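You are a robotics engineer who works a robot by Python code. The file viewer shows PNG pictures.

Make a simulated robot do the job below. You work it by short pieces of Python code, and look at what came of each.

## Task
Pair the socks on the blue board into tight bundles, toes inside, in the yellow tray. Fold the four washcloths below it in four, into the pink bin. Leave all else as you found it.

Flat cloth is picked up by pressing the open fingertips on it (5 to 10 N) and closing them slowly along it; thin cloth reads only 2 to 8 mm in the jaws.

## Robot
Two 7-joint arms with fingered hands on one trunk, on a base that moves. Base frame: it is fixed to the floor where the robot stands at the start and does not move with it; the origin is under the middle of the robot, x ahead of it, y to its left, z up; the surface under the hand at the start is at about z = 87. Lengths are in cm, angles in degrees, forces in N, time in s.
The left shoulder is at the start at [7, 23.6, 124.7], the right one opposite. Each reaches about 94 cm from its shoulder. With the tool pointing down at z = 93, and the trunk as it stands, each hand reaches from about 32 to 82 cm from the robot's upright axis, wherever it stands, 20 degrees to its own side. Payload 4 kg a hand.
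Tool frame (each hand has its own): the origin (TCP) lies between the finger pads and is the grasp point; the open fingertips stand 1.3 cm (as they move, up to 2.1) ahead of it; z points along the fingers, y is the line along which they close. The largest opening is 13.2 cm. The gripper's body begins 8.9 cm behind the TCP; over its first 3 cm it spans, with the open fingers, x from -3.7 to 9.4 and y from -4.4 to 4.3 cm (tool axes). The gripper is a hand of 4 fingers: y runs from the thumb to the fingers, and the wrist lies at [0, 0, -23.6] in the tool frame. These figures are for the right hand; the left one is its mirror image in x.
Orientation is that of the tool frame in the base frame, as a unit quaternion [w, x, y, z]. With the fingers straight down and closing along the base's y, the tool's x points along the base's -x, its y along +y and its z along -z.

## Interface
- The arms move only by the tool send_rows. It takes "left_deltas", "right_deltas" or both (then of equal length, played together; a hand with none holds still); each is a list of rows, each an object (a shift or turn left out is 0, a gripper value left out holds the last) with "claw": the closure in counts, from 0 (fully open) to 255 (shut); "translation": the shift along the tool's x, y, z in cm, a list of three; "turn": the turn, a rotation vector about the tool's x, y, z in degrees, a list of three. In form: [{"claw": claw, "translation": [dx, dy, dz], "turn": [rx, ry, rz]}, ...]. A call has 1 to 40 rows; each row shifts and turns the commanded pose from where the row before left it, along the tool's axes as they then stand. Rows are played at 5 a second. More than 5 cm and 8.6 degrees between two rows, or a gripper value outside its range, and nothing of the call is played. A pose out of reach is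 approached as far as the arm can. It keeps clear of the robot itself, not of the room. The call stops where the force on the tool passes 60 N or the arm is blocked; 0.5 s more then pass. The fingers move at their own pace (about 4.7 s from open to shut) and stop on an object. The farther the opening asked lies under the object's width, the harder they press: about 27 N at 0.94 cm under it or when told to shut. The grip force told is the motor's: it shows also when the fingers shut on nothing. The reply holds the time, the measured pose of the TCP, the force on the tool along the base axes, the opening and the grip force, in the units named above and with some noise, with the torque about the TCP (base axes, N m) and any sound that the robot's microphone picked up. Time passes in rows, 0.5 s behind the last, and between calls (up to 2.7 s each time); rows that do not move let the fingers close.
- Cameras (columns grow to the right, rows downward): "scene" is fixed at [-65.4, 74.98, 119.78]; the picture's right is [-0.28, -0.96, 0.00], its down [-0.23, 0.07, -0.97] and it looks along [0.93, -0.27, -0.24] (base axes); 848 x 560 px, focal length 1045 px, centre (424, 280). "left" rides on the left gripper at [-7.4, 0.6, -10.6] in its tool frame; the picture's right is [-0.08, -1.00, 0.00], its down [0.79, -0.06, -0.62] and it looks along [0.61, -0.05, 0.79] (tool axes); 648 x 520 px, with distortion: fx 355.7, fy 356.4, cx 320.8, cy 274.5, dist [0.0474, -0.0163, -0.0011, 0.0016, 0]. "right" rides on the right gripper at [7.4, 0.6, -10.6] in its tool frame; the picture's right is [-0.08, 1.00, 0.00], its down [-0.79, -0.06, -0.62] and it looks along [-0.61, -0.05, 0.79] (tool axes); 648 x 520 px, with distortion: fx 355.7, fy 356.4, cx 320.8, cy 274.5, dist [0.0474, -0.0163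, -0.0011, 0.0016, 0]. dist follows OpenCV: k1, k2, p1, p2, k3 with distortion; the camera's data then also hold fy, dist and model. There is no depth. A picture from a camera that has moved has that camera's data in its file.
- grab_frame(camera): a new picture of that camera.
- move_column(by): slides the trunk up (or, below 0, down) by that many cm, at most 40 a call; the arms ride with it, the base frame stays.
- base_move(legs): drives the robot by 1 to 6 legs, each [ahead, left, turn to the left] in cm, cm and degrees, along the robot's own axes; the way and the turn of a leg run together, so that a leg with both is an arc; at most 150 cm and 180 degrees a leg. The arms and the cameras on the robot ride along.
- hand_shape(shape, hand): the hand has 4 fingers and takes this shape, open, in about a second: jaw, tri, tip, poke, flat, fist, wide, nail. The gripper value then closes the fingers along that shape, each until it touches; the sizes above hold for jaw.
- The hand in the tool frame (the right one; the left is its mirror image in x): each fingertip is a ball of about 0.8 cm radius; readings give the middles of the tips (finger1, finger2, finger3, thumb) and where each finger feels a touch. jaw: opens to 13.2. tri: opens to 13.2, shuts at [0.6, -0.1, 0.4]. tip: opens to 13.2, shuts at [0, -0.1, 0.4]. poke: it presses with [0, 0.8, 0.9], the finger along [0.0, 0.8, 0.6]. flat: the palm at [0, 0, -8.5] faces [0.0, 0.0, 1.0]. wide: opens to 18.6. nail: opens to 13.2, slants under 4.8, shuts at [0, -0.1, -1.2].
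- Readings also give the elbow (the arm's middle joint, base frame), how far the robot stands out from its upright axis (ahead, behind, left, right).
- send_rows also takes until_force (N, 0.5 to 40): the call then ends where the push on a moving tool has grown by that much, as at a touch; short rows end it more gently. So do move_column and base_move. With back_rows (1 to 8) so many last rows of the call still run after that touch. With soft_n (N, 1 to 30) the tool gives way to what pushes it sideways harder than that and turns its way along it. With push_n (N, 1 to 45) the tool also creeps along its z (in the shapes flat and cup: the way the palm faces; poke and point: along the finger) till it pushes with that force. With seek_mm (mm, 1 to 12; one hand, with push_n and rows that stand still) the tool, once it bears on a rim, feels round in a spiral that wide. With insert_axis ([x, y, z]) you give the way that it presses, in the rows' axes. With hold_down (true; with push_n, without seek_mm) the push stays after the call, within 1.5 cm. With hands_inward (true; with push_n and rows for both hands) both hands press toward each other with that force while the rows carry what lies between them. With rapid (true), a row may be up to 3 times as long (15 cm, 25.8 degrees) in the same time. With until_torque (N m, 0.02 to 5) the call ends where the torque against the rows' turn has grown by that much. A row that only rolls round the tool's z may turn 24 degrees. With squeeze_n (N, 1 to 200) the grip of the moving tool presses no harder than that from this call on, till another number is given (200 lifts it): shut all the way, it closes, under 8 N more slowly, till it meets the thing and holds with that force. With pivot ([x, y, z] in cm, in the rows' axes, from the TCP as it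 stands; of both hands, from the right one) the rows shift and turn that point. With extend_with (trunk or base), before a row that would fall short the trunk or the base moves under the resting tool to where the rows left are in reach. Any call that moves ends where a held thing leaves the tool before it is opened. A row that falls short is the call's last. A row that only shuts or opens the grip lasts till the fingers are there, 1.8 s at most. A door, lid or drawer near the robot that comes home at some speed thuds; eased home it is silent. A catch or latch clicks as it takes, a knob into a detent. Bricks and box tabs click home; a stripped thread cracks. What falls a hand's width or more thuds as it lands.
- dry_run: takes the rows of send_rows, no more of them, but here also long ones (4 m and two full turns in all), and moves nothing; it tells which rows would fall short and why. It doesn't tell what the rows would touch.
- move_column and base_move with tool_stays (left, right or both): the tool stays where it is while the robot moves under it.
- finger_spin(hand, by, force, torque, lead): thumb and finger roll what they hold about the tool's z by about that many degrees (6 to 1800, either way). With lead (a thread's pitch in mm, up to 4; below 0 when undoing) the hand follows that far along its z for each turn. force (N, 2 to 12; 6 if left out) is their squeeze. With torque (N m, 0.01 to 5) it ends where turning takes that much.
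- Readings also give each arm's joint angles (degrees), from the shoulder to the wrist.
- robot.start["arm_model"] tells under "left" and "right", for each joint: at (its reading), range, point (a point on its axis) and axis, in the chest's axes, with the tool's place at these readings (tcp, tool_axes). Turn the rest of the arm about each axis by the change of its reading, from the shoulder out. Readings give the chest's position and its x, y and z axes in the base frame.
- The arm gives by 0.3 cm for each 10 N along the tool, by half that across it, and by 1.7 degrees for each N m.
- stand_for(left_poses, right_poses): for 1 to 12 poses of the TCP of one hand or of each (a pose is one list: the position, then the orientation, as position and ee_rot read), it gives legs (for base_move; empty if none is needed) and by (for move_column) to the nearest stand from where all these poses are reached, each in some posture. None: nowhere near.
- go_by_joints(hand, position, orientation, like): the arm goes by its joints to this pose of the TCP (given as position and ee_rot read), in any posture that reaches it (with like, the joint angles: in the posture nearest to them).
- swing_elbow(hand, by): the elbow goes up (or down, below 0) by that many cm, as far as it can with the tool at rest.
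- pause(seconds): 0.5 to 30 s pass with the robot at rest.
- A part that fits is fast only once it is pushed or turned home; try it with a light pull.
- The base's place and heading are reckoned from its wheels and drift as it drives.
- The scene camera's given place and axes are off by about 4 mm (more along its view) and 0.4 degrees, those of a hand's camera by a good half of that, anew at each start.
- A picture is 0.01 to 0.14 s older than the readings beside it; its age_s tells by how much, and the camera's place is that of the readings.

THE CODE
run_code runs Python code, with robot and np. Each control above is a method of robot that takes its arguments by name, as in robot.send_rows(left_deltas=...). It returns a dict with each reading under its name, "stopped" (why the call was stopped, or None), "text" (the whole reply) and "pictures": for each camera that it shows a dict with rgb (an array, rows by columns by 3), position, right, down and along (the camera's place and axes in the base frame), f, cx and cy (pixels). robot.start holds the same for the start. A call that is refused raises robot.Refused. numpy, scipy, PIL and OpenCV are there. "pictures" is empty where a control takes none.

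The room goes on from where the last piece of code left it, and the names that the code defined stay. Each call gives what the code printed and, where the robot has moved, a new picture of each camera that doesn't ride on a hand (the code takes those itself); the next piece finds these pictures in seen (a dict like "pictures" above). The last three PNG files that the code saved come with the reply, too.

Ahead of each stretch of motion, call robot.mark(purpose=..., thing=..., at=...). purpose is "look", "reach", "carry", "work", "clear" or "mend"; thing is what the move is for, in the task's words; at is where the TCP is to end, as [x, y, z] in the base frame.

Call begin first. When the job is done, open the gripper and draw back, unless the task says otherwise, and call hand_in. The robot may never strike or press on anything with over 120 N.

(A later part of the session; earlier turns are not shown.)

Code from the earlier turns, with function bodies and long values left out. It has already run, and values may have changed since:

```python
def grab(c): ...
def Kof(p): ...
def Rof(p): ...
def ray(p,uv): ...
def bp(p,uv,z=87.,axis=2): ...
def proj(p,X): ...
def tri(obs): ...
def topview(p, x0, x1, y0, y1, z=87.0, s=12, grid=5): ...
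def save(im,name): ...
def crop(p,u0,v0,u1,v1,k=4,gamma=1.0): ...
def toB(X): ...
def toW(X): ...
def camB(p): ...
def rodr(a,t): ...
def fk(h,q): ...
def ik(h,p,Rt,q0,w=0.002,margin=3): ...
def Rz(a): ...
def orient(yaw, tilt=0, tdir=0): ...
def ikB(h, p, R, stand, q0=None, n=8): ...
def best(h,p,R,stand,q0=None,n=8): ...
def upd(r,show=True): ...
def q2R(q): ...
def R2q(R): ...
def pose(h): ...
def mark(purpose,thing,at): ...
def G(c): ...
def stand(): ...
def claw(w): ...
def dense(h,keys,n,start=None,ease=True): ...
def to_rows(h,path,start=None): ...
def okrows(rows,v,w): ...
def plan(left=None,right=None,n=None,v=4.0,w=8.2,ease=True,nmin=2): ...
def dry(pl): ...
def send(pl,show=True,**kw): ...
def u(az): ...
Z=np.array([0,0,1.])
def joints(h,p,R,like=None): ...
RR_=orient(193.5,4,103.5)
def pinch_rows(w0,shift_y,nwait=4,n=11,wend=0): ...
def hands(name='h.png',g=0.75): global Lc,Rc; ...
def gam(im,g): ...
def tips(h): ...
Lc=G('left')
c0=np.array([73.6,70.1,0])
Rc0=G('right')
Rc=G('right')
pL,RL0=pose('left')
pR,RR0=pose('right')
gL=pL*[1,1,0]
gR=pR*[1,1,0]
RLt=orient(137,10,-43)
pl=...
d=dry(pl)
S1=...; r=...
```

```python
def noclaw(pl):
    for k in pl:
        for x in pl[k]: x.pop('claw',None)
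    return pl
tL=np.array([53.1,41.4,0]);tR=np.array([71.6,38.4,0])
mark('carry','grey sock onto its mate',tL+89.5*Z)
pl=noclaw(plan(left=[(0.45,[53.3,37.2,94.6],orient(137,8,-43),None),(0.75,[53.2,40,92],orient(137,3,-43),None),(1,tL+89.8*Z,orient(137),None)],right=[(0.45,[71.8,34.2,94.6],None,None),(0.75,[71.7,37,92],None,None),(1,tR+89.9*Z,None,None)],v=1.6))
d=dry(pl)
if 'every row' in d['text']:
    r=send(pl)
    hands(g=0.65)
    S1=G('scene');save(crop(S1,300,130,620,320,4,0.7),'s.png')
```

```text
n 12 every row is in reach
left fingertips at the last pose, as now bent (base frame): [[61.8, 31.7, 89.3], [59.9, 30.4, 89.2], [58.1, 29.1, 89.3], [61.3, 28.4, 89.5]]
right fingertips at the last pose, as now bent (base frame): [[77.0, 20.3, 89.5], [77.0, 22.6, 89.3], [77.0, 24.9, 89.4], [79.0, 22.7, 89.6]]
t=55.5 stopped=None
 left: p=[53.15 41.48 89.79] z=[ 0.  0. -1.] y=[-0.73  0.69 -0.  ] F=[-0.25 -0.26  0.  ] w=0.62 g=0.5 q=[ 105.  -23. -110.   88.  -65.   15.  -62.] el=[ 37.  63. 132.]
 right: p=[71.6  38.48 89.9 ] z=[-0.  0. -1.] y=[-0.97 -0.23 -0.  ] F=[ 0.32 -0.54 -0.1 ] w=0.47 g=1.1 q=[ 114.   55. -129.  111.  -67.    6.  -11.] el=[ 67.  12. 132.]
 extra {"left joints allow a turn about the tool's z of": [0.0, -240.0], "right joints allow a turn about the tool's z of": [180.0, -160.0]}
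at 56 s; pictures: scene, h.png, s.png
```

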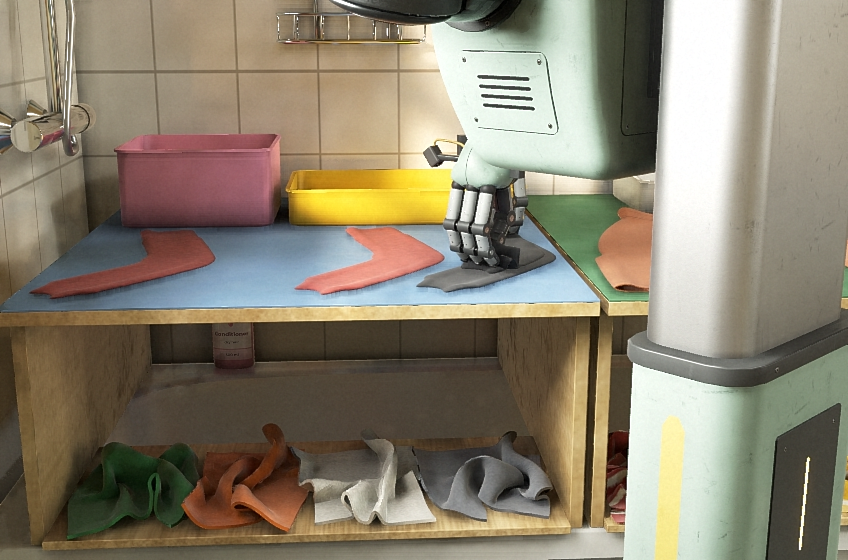

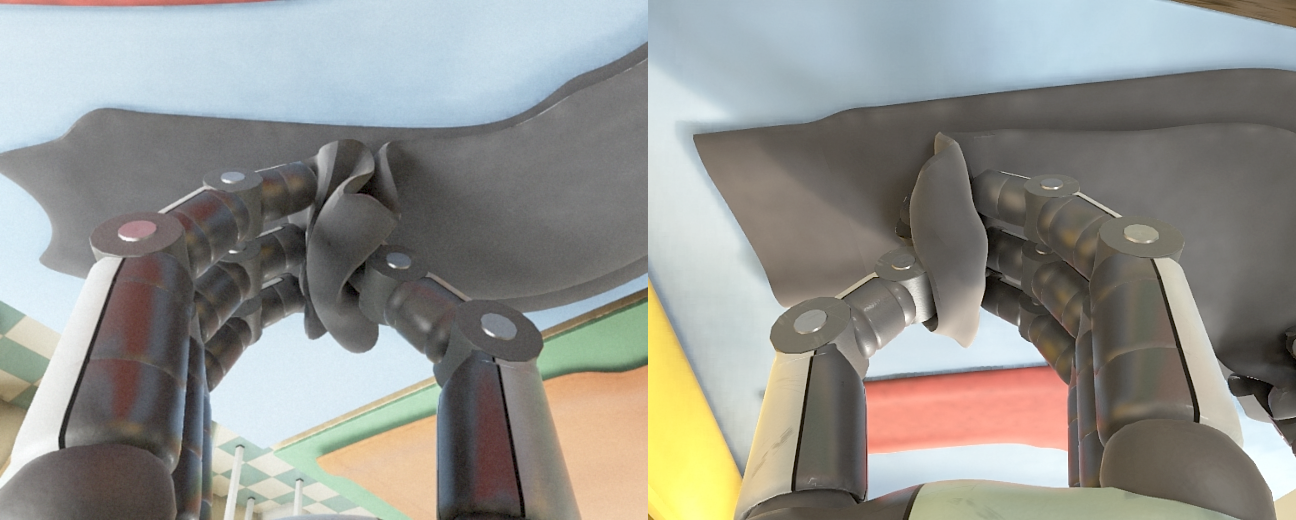

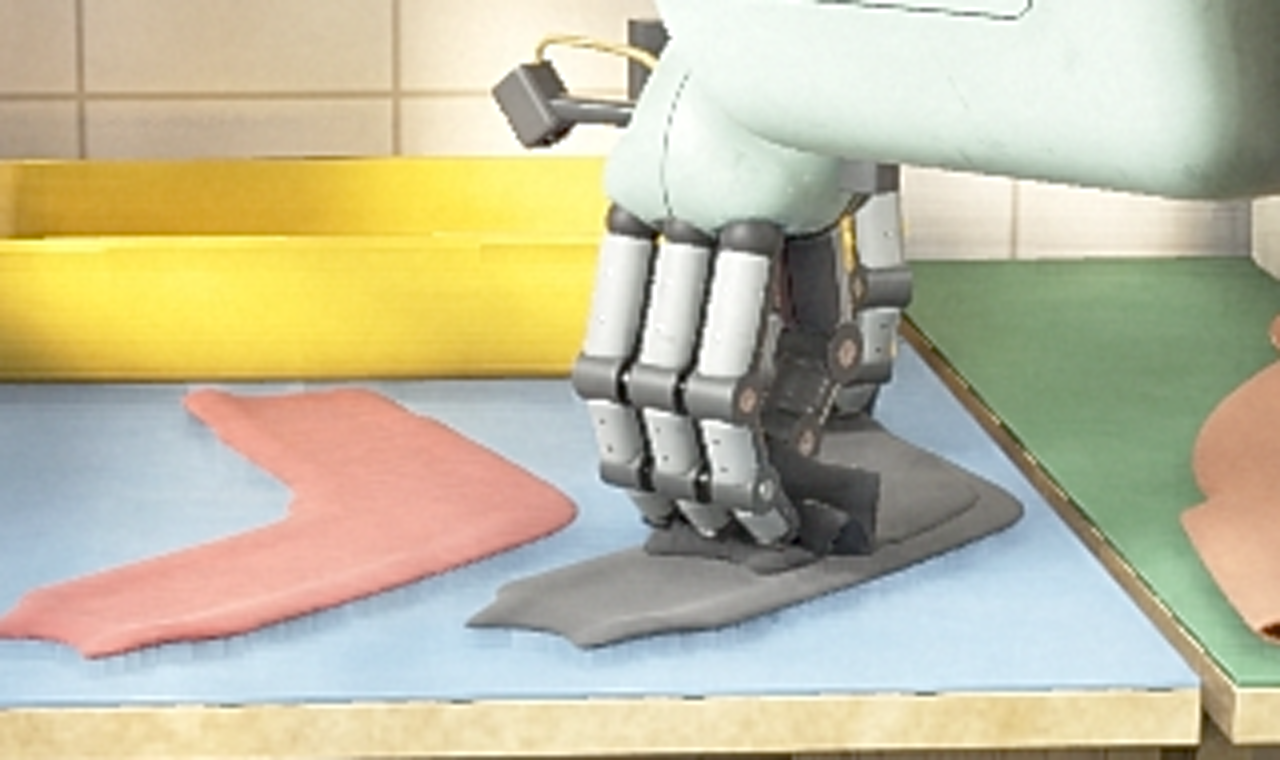

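```python
def spread_rows(w0,w1,shift_y,nwait=3,n=15,first=None):
    rows=[{} for _ in range(nwait)]
    if first is not None: rows[0]={'translation':[float(x) for x in first]}
    for i in range(1,n+1):
        rows.append({'claw':int(round(claw(w0+(w1-w0)*i/n))),'translation':[0,shift_y/n,0]})
    return rows
mark('work','grey sock: stroke its ends flat',[50.4,43.5,89.3])
fl=pose('left')[1].T@np.array([0,-0.5,-0.4]);fr=pose('right')[1].T@np.array([0,-0.8,-0.4])
r=send({'left_deltas':spread_rows(0.6,8,3.7,first=fl),'right_deltas':spread_rows(0.5,7.5,-3.5,first=fr)},push_n=2.5)
hands(g=0.65)
S1=G('scene');save(crop(S1,300,130,620,320,4,0.7),'s.png')
```

```text
t=59.6 stopped=None
 left: p=[50.4  43.53 89.48] z=[ 0.  0. -1.] y=[-0.73  0.69 -0.  ] F=[ 0.12 -0.08  0.2 ] w=7.56 g=0.0 q=[ 105.  -18. -110.   96.  -64.   11.  -59.] el=[ 36.  66. 132.]
 right: p=[74.91 38.51 89.54] z=[-0.  0. -1.] y=[-0.97 -0.23 -0.  ] F=[ 0.47 -0.31  0.3 ] w=7.19 g=0.1 q=[ 113.   54. -129.  104.  -67.    8.  -17.] el=[ 67.  13. 131.]
 extra {"left joints allow a turn about the tool's z of": [70.0, -240.0], "right joints allow a turn about the tool's z of": [190.0, -160.0]}
at 60 s; pictures: scene, h.png, s.png
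```

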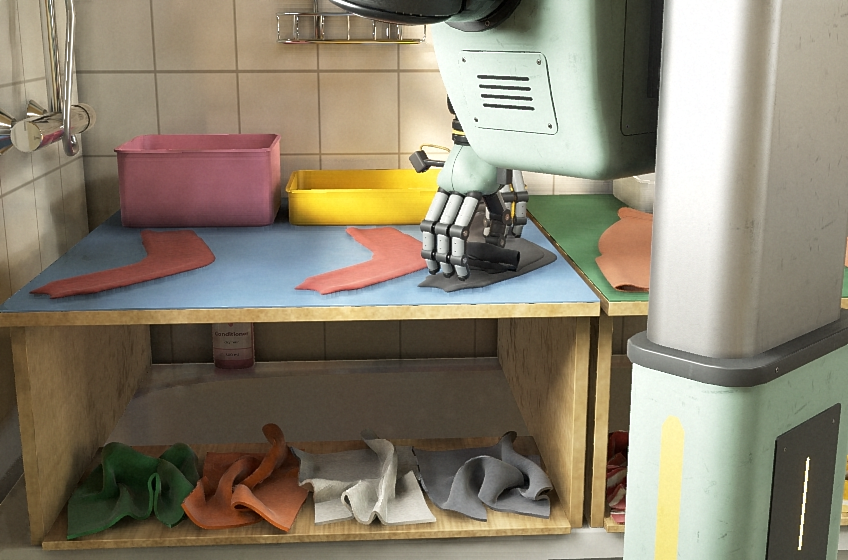

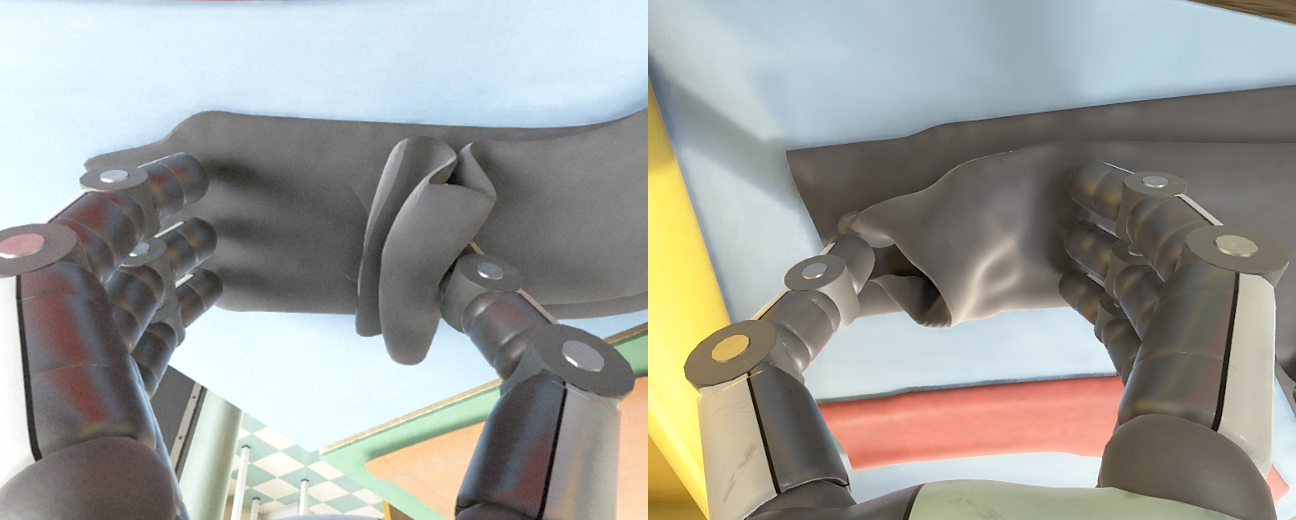

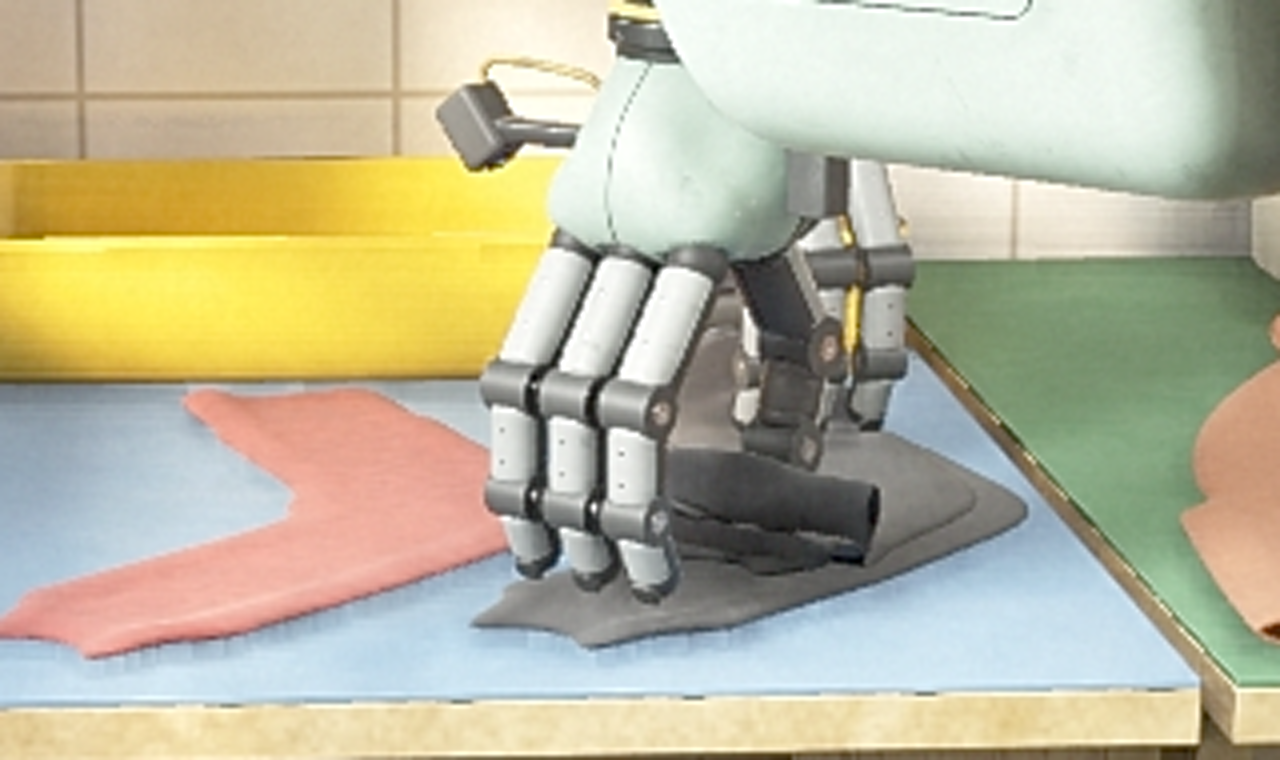

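```python
save(gam(topview(Lc,36,66,26,56,87.9,s=24),0.8),'top0.png')
pL,_=pose('left');pR,_=pose('right')
mark('clear','grey socks',[48,74,102])
pl=plan(left=[(0.2,pL+0.9*u(-43)+[0,0,2.2],None,claw(8)),(0.45,pL+[0,2,9],None,claw(8)),(1,[47,76,102],None,claw(8))],
        right=[(0.2,pR+0.9*u(13)+[0,0,2.5],None,claw(7.5)),(0.45,pR+[0,0,9],None,claw(7.5)),(1,[62,40,99],orient(165),claw(7))],v=3.5)
d=dry(pl)
if 'every row' in d['text']:
    send(pl,show=False)
    Rc1=G('right')
    mark('reach','toes of the grey pair',[46.5,47,94])
    pl=plan(right=[(0.6,[50,44.5,97.5],orient(145),claw(5.5)),(1,[46.5,47,94],orient(137),claw(4.6))],v=3.5)
    d=dry(pl)
    if 'every row' in d['text']: send(pl)
    Rc=G('right')
    save(gam(np.hstack([Rc1['rgb'],Rc['rgb']]),0.7),'h.png')
    save(gam(np.hstack([topview(Rc1,36,86,26,58,88,s=16),topview(Rc,36,86,26,58,88,s=16)]),0.8),'top.png')
```

```text
n 21 every row is in reach
left fingertips at the last pose, as now bent (base frame): [[60.9, 69.7, 101.4], [59.1, 68.3, 101.4], [57.2, 67.0, 101.4], [64.6, 60.5, 101.5]]
right fingertips at the last pose, as now bent (base frame): [[64.0, 26.1, 98.4], [65.0, 28.2, 98.3], [66.1, 30.2, 98.3], [73.1, 24.1, 98.6]]
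n 8 every row is in reach
right fingertips at the last pose, as now bent (base frame): [[50.9, 38.5, 93.3], [52.9, 39.7, 93.4], [54.8, 41.0, 93.4], [57.9, 32.5, 93.5]]
t=67.6 stopped=None
 left: p=[ 46.87  76.06 101.96] z=[ 0.01 -0.   -1.  ] y=[-0.73  0.68 -0.01] F=[-0.12  0.08  0.3 ] w=7.84 g=0.1 q=[ 119.   23. -116.  100.  -71.   24.  -98.] el=[ 19.  83. 140.]
 right: p=[46.56 47.02 93.88] z=[ 0. -0. -1.] y=[-0.73  0.68 -0.  ] F=[ 0.43 -0.11  0.3 ] w=4.62 g=0.1 q=[ 114.   27. -114.  138.  -66.    5.  101.] el=[ 65.  29. 137.]
 extra {"right joints allow a turn about the tool's z of": [70.0, -270.0]}
at 68 s; pictures: scene, top0.png, h.png, top.png
```

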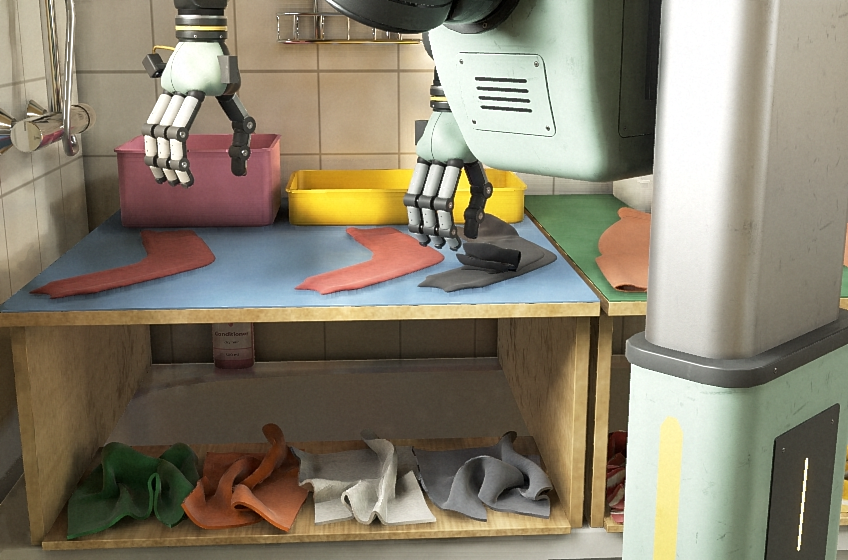

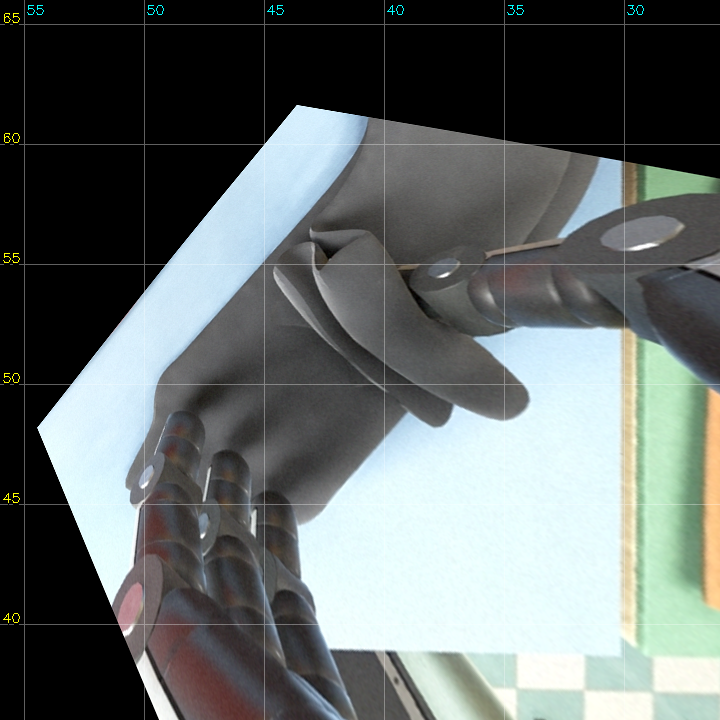

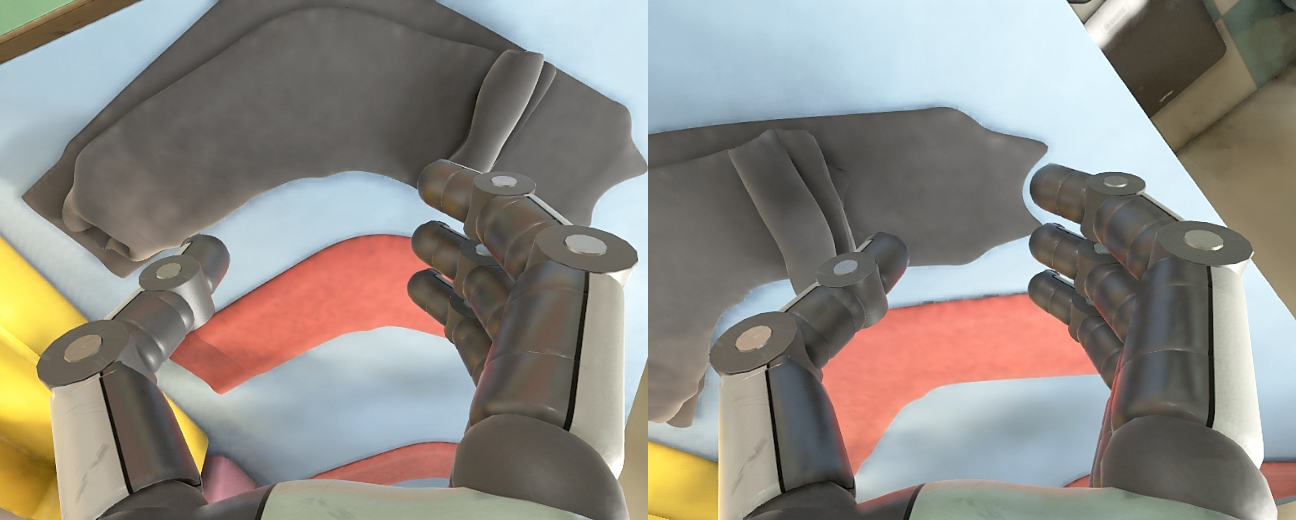

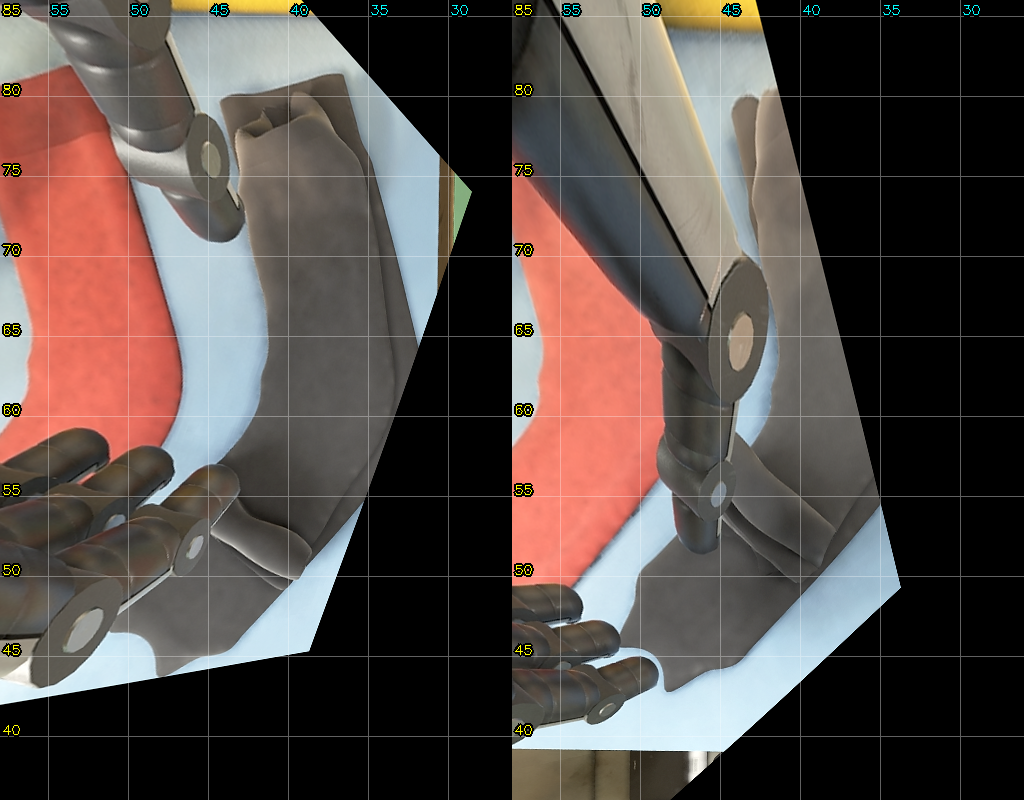

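```python
c0=np.array([47.3,47.1,0])
mark('reach','toe of the grey pair',c0+88.9*Z)
pl=plan(right=[(0.6,c0+91*Z,orient(137),claw(3.9)),(1,c0+89.0*Z,orient(137),claw(3.9))],n=6)
send(pl,show=False)
r=send({'right_deltas':[{}]*3},push_n=5)
Rc0=G('right')
mark('work','toe of the grey pair: pinch',c0+88.9*Z)
r=send({'right_deltas':pinch_rows(3.9,-1.8,nwait=0,n=13,wend=0.2)},push_n=5,squeeze_n=8)
print(r['right_fingertips'])
Rc=G('right')
save(gam(np.hstack([Rc0['rgb'],Rc['rgb']]),0.6),'h.png')
```

```text
t=70.1 stopped=None
 left: p=[ 46.85  76.04 101.98] z=[ 0.01 -0.   -1.  ] y=[-0.73  0.68 -0.01] F=[-0.08 -0.12  0.5 ] w=7.84 g=0.1 q=[ 119.   23. -116.  100.  -71.   24.  -98.] el=[ 19.  83. 140.]
 right: p=[47.29 47.05 88.71] z=[ 0. -0. -1.] y=[-0.73  0.68 -0.  ] F=[ 0.79 -0.34  3.7 ] w=3.97 g=0.1 q=[ 107.   26. -119.  134.  -65.   -4.   97.] el=[ 66.  30. 132.]
 extra {'left_mean force': [-0.03, 0.08, 0.36], 'right_mean force': [0.17, -0.33, 0.92], "right joints allow a turn about the tool's z of": [80.0, -270.0]}
t=73.6 stopped=None
 left: p=[ 46.85  76.06 101.97] z=[ 0.01 -0.   -1.  ] y=[-0.73  0.68 -0.01] F=[-0.12  0.08  0.4 ] w=7.84 g=0.1 q=[ 119.   23. -116.  100.  -71.   24.  -98.] el=[ 19.  83. 140.]
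 right: p=[48.59 45.89 88.56] z=[-0.  0. -1.] y=[-0.73  0.68  0.  ] F=[-0.7   0.87  5.9 ] w=0.9 g=8.1 q=[ 107.   30. -120.  135.  -65.   -4.   93.] el=[ 67.  28. 132.]
 extra {'left_mean force': [-0.05, 0.13, 0.38], 'right_mean force': [-0.82, 0.67, 5.79], "right joints allow a turn about the tool's z of": [80.0, -270.0]}
[[2.24, 0.89, 0.36], [0.04, 1.08, 0.42], [-2.23, 1.05, 0.39], [0.04, -0.75, 0.08]]
at 74 s; pictures: scene, h.png
```

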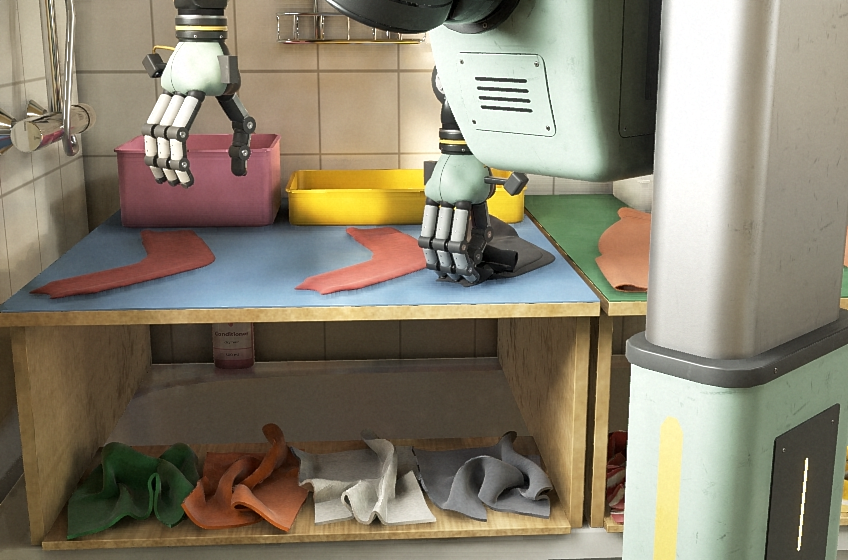

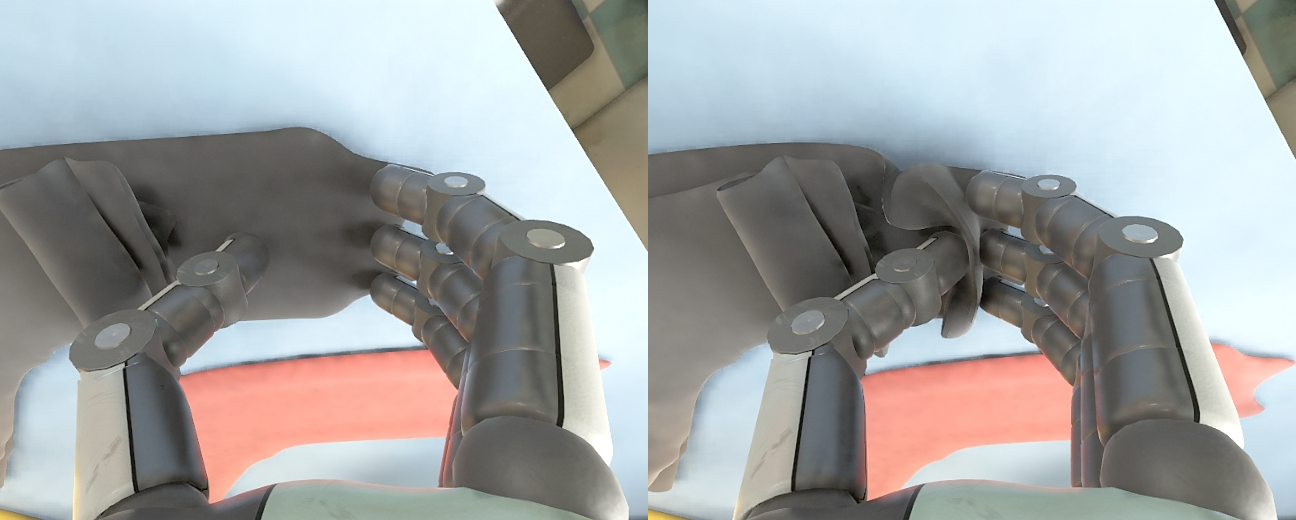

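```python
def rollR(az,th): # fingers behind, thumb ahead; th>0: wrist leans toward the rolling direction az
    return orient(az+180,th,az+180)
p0,_=pose('right');b=p0*[1,1,0];d_=u(-43)
mark('work','grey pair: roll from the toes',b+6.5*d_+92.6*Z)
pl=noclaw(plan(right=[(0.2,b+0.6*d_+90.8*Z,rollR(-43,8),None),(0.45,b+2.2*d_+92.7*Z,rollR(-43,22),None),(0.75,b+4.6*d_+93.1*Z,rollR(-43,38),None),(1,b+6.5*d_+92.6*Z,rollR(-43,50),None)],v=1.2,w=5))
d=dry(pl)
if 'every row' in d['text']:
    r=send(pl)
    Rc=G('right');S1=G('scene')
    save(np.hstack([gam(Rc['rgb'],0.6),crop(S1,400,190,600,320,4,0.6)]),'h.png')
```

```text
n 15 every row is in reach
right fingertips at the last pose, as now bent (base frame): [[58.4, 28.7, 92.9], [60.3, 30.1, 93.1], [62.2, 31.4, 93.0], [61.1, 28.9, 91.8]]
t=77.9 stopped=None
 left: p=[ 46.92  75.97 101.97] z=[ 0.01  0.   -1.  ] y=[-0.73  0.68 -0.  ] F=[-0.2  -0.04  0.4 ] w=7.84 g=0.0 q=[ 119.   23. -116.  100.  -71.   24.  -98.] el=[ 19.  83. 140.]
 right: p=[53.33 41.43 92.46] z=[-0.56  0.52 -0.64] y=[-0.47  0.44  0.77] F=[0.43 1.32 0.8 ] w=0.19 g=7.2 q=[ 100.   81. -122.  125.  -41.   29.   40.] el=[ 62.  -1. 124.]
 extra {"right joints allow a turn about the tool's z of": [130.0, -210.0]}
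at 78 s; pictures: scene, h.png
```

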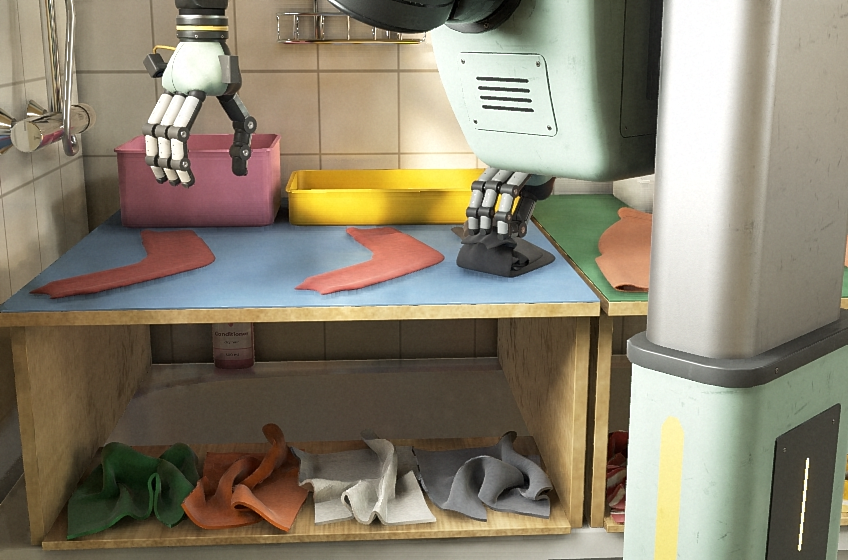

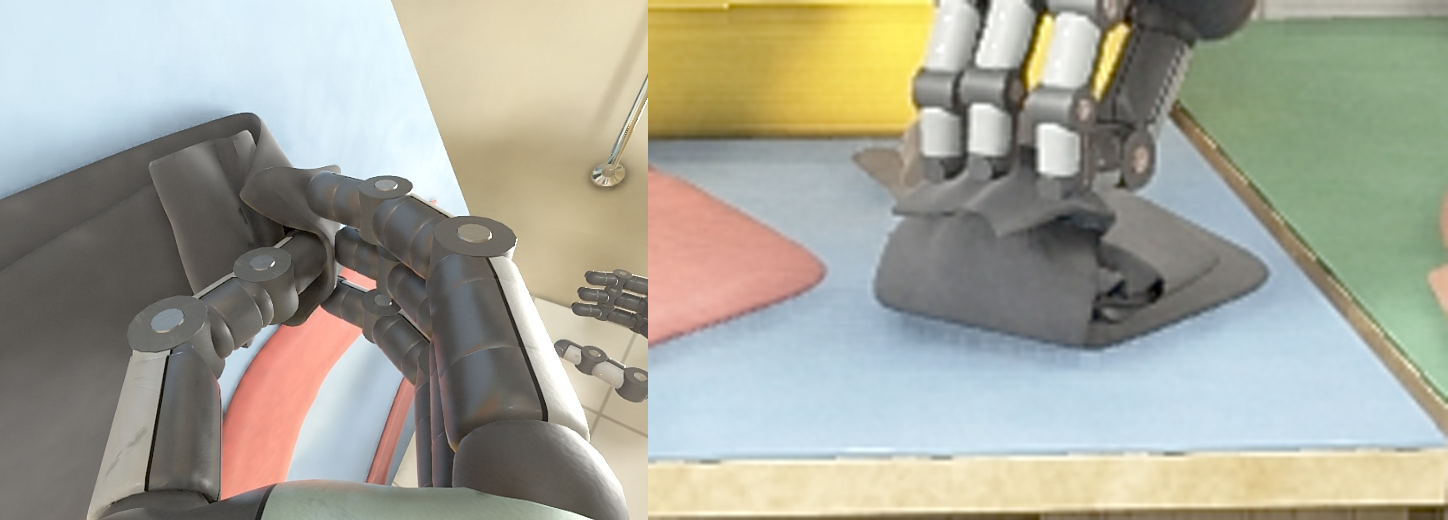

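```python
TC={'position':np.array([7.4,0.6,-10.6]),'right':[-0.08,1,0],'down':[-0.79,-0.06,-0.62],'along':[-0.61,-0.05,0.79],'f':355.7,'fy':356.4,'cx':320.8,'cy':274.5,'dist':Rc['dist']}
print('shut thumb',bp(TC,[(167,320),(262,263)],1.0,axis=0),'finger',bp(TC,[(475,233),(385,185)],3.3,axis=0))
print('w3.9 thumb',bp(TC,[(113,335),(204,266)],1.0,axis=0),'finger',bp(TC,[(544,237),(456,182)],3.3,axis=0))
print('w7 thumb',bp(TC,[(83,347),(167,272)],1.0,axis=0),'finger',bp(TC,[(585,244),(505,181)],3.3,axis=0))
print('open thumb',bp(TC,[(97,343),(102,274)],1.0,axis=0),'finger',bp(TC,[(595,247),(568,181)],3.3,axis=0))
print('back fold',bp(S1,[(400+(1093-648)/4,190+345/4),(400+(880-648)/4,190+300/4)],87.5),bp(Rc,(255,115),87.9),bp(Rc,(152,163),90))
```

```text
shut thumb [[ 1.   -3.98 -3.9 ]
 [ 1.   -1.77 -1.58]] finger [[ 3.3   3.44 -4.25]
 [ 3.3   1.98 -1.61]]
w3.9 thumb [[ 1.   -5.22 -4.33]
 [ 1.   -3.62 -1.55]] finger [[ 3.3   4.63 -4.57]
 [ 3.3   3.77 -1.78]]
w7 thumb [[ 1.   -5.8  -4.68]
 [ 1.   -4.73 -1.75]] finger [[ 3.3   5.2  -4.89]
 [ 3.3   4.92 -1.95]]
open thumb [[ 1.   -5.51 -4.57]
 [ 1.   -6.84 -1.64]] finger [[ 3.3   5.31 -5.01]
 [ 3.3   6.27 -2.24]]
back fold [[51.41 38.98 87.5 ]
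 [58.33 45.24 87.5 ]] [49.39 39.93 87.9 ] [53.15 35.94 90.  ]
at 78 s; pictures: none, as the robot has not moved
```

```python
pl=noclaw(plan(right=[(1,b+9.8*d_+91.4*Z,rollR(-43,54),None)],n=6))
r=send(pl,show=False)
Rc0=G('right')
pl=plan(right=[(0.25,b+9.9*d_+92.2*Z,rollR(-43,52),claw(2.0)),(0.55,b+12*d_+93.6*Z,rollR(-43,44),claw(4.5)),(1,b+9*d_+97.5*Z,rollR(-43,0),claw(7))],v=2,w=7,nmin=16)
r=send(pl)
Rc=G('right');S1=G('scene')
save(gam(np.hstack([Rc0['rgb'],Rc['rgb']]),0.6),'h.png')
save(np.hstack([gam(topview(Rc,42,68,28,54,88,s=20),0.7),crop(S1,400,190,600,320,4,0.6)]),'s.png')
```

```text
t=83.5 stopped=None
 left: p=[ 46.85  76.08 101.91] z=[ 0.01 -0.   -1.  ] y=[-0.73  0.68 -0.01] F=[-0.28  0.35  0.2 ] w=7.84 g=0.1 q=[ 119.   23. -116.  100.  -71.   24.  -98.] el=[ 19.  83. 140.]
 right: p=[55.13 39.82 97.59] z=[-0.  0. -1.] y=[-0.73  0.68  0.  ] F=[ 0.18 -0.37  0.1 ] w=6.82 g=0.1 q=[ 119.   51. -114.  140.  -76.   11.   80.] el=[ 66.  14. 135.]
 extra {"right joints allow a turn about the tool's z of": [90.0, -250.0]}
at 83 s; pictures: scene, h.png, s.png
```

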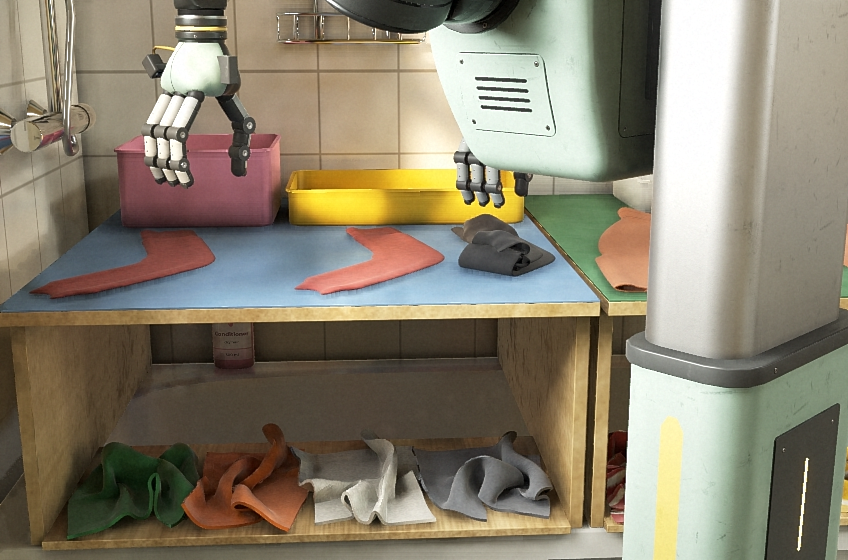

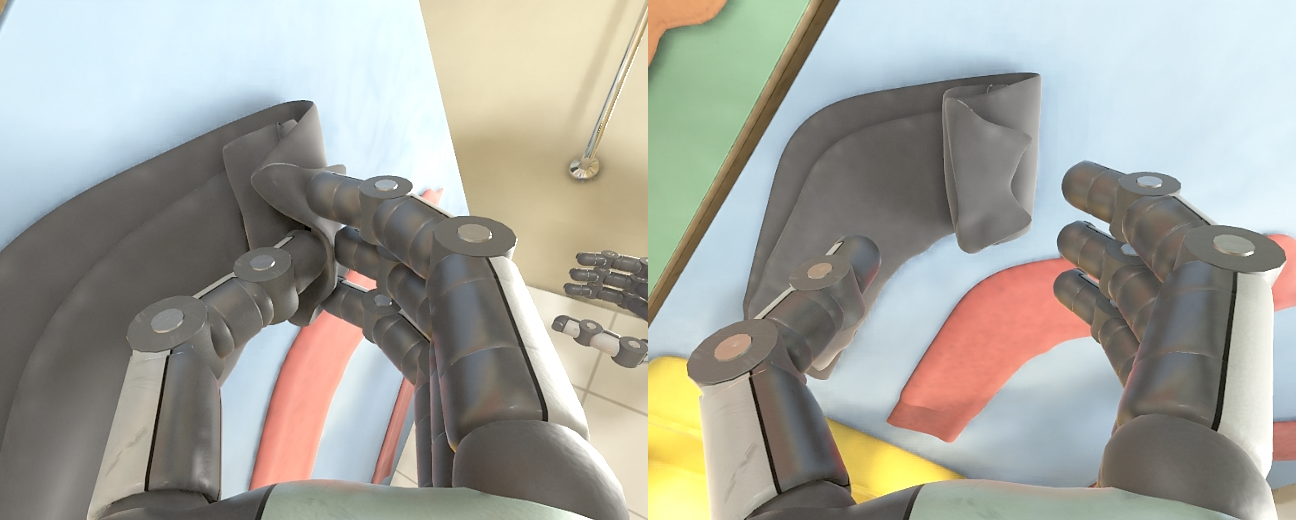

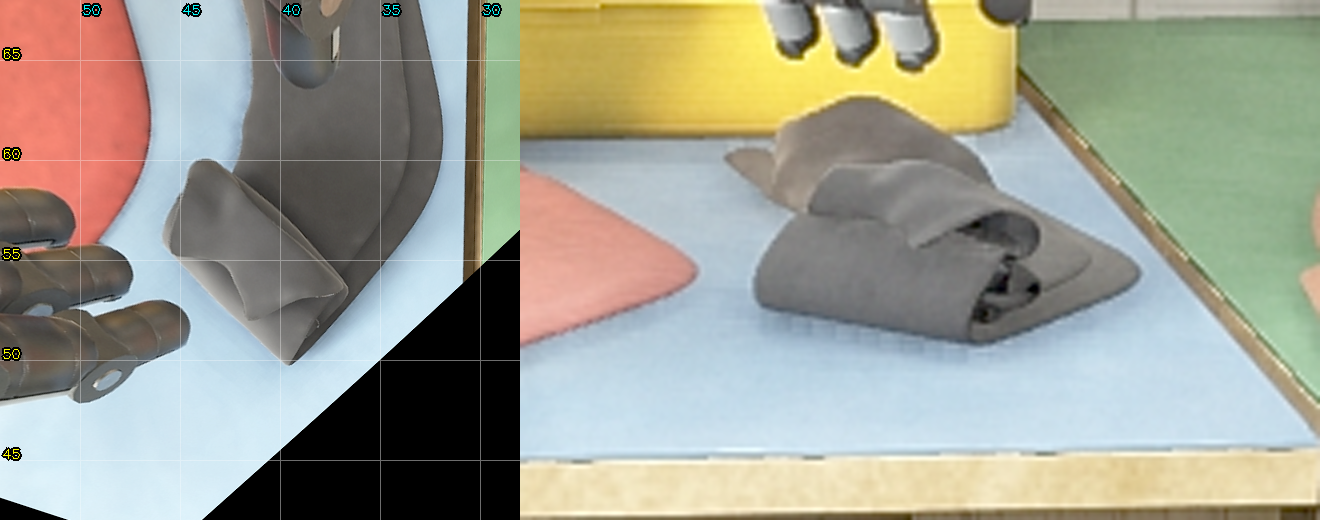

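```python
ZT=87.35
def lowpts(w):
    # (y,z,r) of tips and knuckles for opening w
    f=lambda a:np.interp(w,[0.2,3.9,7,13.2],a)
    return [(w/2+0.8,0.5,0.8),(f([2,3.77,4.92,6.27]),f([-1.6,-1.78,-1.95,-2.24]),1.1),(f([3.44,4.63,5.2,5.3]),f([-4.25,-4.57,-4.9,-5]),1.2),
            (-w/2-0.9,0.3,0.8),(f([-1.8,-3.62,-4.73,-6.84]),-1.6,1.1),(f([-4,-5.2,-5.8,-5.6]),f([-3.9,-4.3,-4.7,-4.6]),1.25),(4.4,-10,0.3),(-4.4,-10,0.3)]
def drop(w,th,side=None):
    s,c=np.sin(np.radians(th)),np.cos(np.radians(th))
    return max(-(y*s-z*c)+r for y,z,r in lowpts(w) if side is None or y*side>0)
def zmin(w,th,front=1.25,back=0.12): return max(ZT+back+drop(w,th,1),ZT+front+drop(w,th,-1))
for th in(-40,0,55): print(th,[round(zmin(w,th),1) for w in(2,3,5.5,7.5)])
C=np.array([54.0,41.2,0]);az=-43
mark('work','grey pair: roll',C+90*Z)
pl=plan(right=[(0.55,C-0.6*u(az)+94*Z,rollR(az,-28),claw(6.5)),(1,C-0.2*u(az)+zmin(6.2,-38)*Z,rollR(az,-38),claw(6.2))],v=1.6,w=6)
d=dry(pl)
if 'every row' in d['text']:
    r=send(pl)
    Rc0=G('right')
    pl=plan(right=[(1,C+(zmin(2.2,-38)+0.15)*Z,None,claw(2.2))],n=9,ease=False)
    r=send(pl)
    Rc=G('right');S1=G('scene')
    save(gam(np.hstack([Rc0['rgb'],Rc['rgb']]),0.6),'h.png')
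    save(crop(S1,400,190,600,320,4,0.6),'s.png')
```

```text
-40 [np.float64(89.8), np.float64(90.1), np.float64(90.9), np.float64(91.6)]
0 [np.float64(89.7), np.float64(89.7), np.float64(89.7), np.float64(89.7)]
55 [np.float64(91.3), np.float64(91.5), np.float64(92.6), np.float64(93.4)]
n 11 every row is in reach
right fingertips at the last pose, as now bent (base frame): [[57.7, 30.2, 88.0], [59.6, 31.5, 88.0], [61.4, 32.9, 87.9], [63.4, 26.0, 93.4]]
t=86.7 stopped=None
 left: p=[ 46.81  76.13 101.91] z=[ 0.01 -0.   -1.  ] y=[-0.73  0.68 -0.01] F=[ 0.12 -0.08  0.3 ] w=7.84 g=0.0 q=[ 119.   23. -116.  100.  -71.   24.  -98.] el=[ 19.  83. 140.]
 right: p=[53.82 41.27 90.96] z=[ 0.45 -0.42 -0.79] y=[-0.58  0.54 -0.62] F=[-0.15 -1.67 -1.  ] w=6.35 g=0.1 q=[ 118.   -7. -135.  127.  -71.   14.  110.] el=[ 53.  45. 139.]
 extra {"right joints allow a turn about the tool's z of": [60.0, -210.0]}
t=89.1 stopped=None
 left: p=[ 46.8   76.13 101.91] z=[ 0.01 -0.   -1.  ] y=[-0.73  0.68 -0.01] F=[0.1  0.02 0.3 ] w=7.84 g=0.2 q=[ 119.   23. -116.  100.  -71.   24.  -98.] el=[ 19.  83. 140.]
 right: p=[54.06 41.19 90.01] z=[ 0.45 -0.42 -0.79] y=[-0.58  0.54 -0.62] F=[-0.13 -1.77 -0.9 ] w=2.29 g=5.1 q=[ 117.   -7. -136.  126.  -71.   12.  110.] el=[ 54.  45. 138.]
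 extra {"right joints allow a turn about the tool's z of": [60.0, -200.0]}
at 89 s; pictures: scene, h.png, s.png
```

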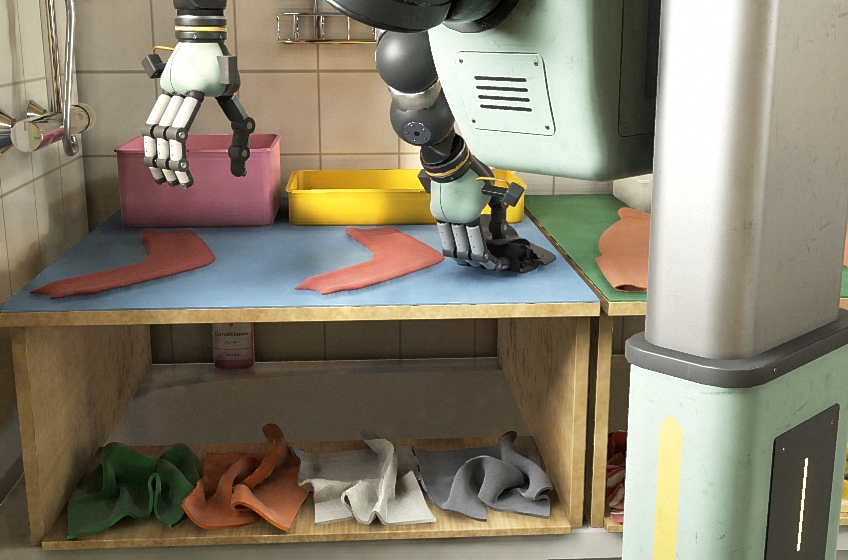

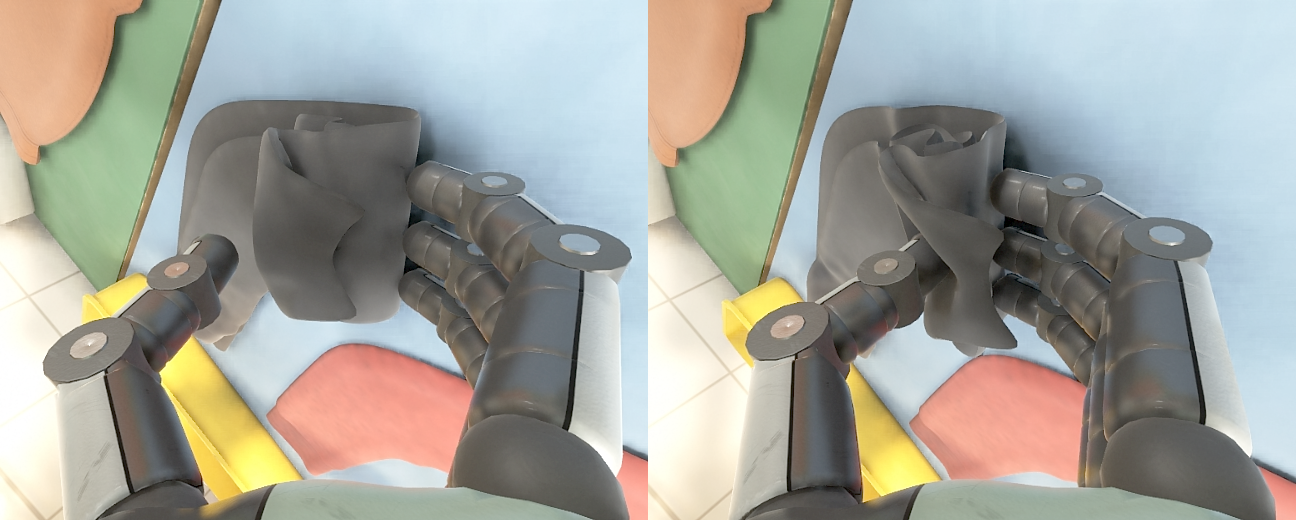

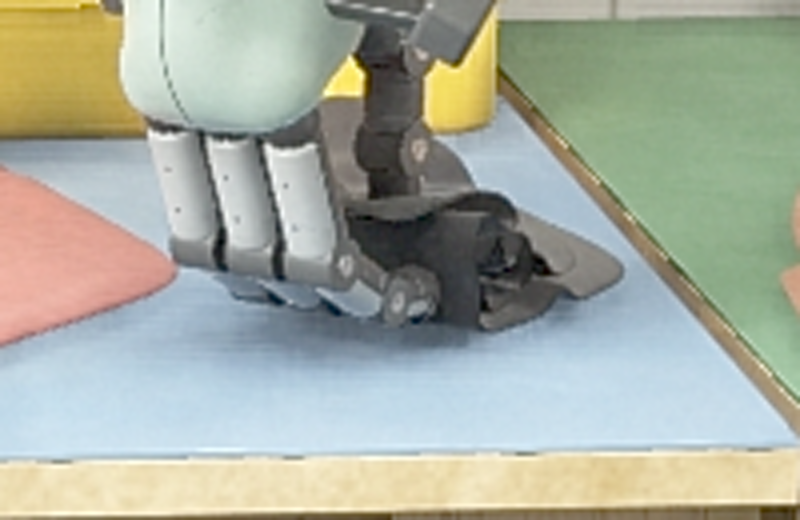

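```python
pl=noclaw(plan(right=[(0.4,C+1.0*u(az)+91.4*Z,rollR(az,0),None),(1,C+3.0*u(az)+91.6*Z,rollR(az,58),None)],v=1.6,w=7))
d=dry(pl)
if 'every row' in d['text']:
    r=send(pl)
    Rc=G('right');S1=G('scene')
    save(np.hstack([gam(Rc['rgb'],0.6),crop(S1,400,190,600,320,4,0.6)]),'h.png')
```

```text
n 19 every row is in reach
right fingertips at the last pose, as now bent (base frame): [[60.6, 26.3, 92.7], [62.5, 27.6, 92.7], [64.3, 28.9, 92.7], [63.6, 26.0, 90.0]]
t=94.1 stopped=stopped in row 19 (right hand): the held thing left the tool; the commanded pose is now the measured one
 left: p=[ 46.9   76.01 101.92] z=[ 0.01  0.   -1.  ] y=[-0.73  0.68 -0.  ] F=[-0.45  0.21  0.2 ] w=7.84 g=0.0 q=[ 119.   23. -116.  100.  -71.   24.  -98.] el=[ 19.  83. 140.]
 right: p=[56.33 39.09 91.56] z=[-0.62  0.58 -0.53] y=[-0.39  0.36  0.85] F=[-0.08  1.31  1.2 ] w=2.33 g=0.1 q=[  98.   83. -126.  115.  -38.   42.   31.] el=[ 61.  -2. 124.]
 extra {"right joints allow a turn about the tool's z of": [140.0, -200.0], 'stopped in row 19 (right hand)': 'the held thing left the tool; the commanded pose is now the measured one'}
at 94 s; pictures: scene, h.png
```

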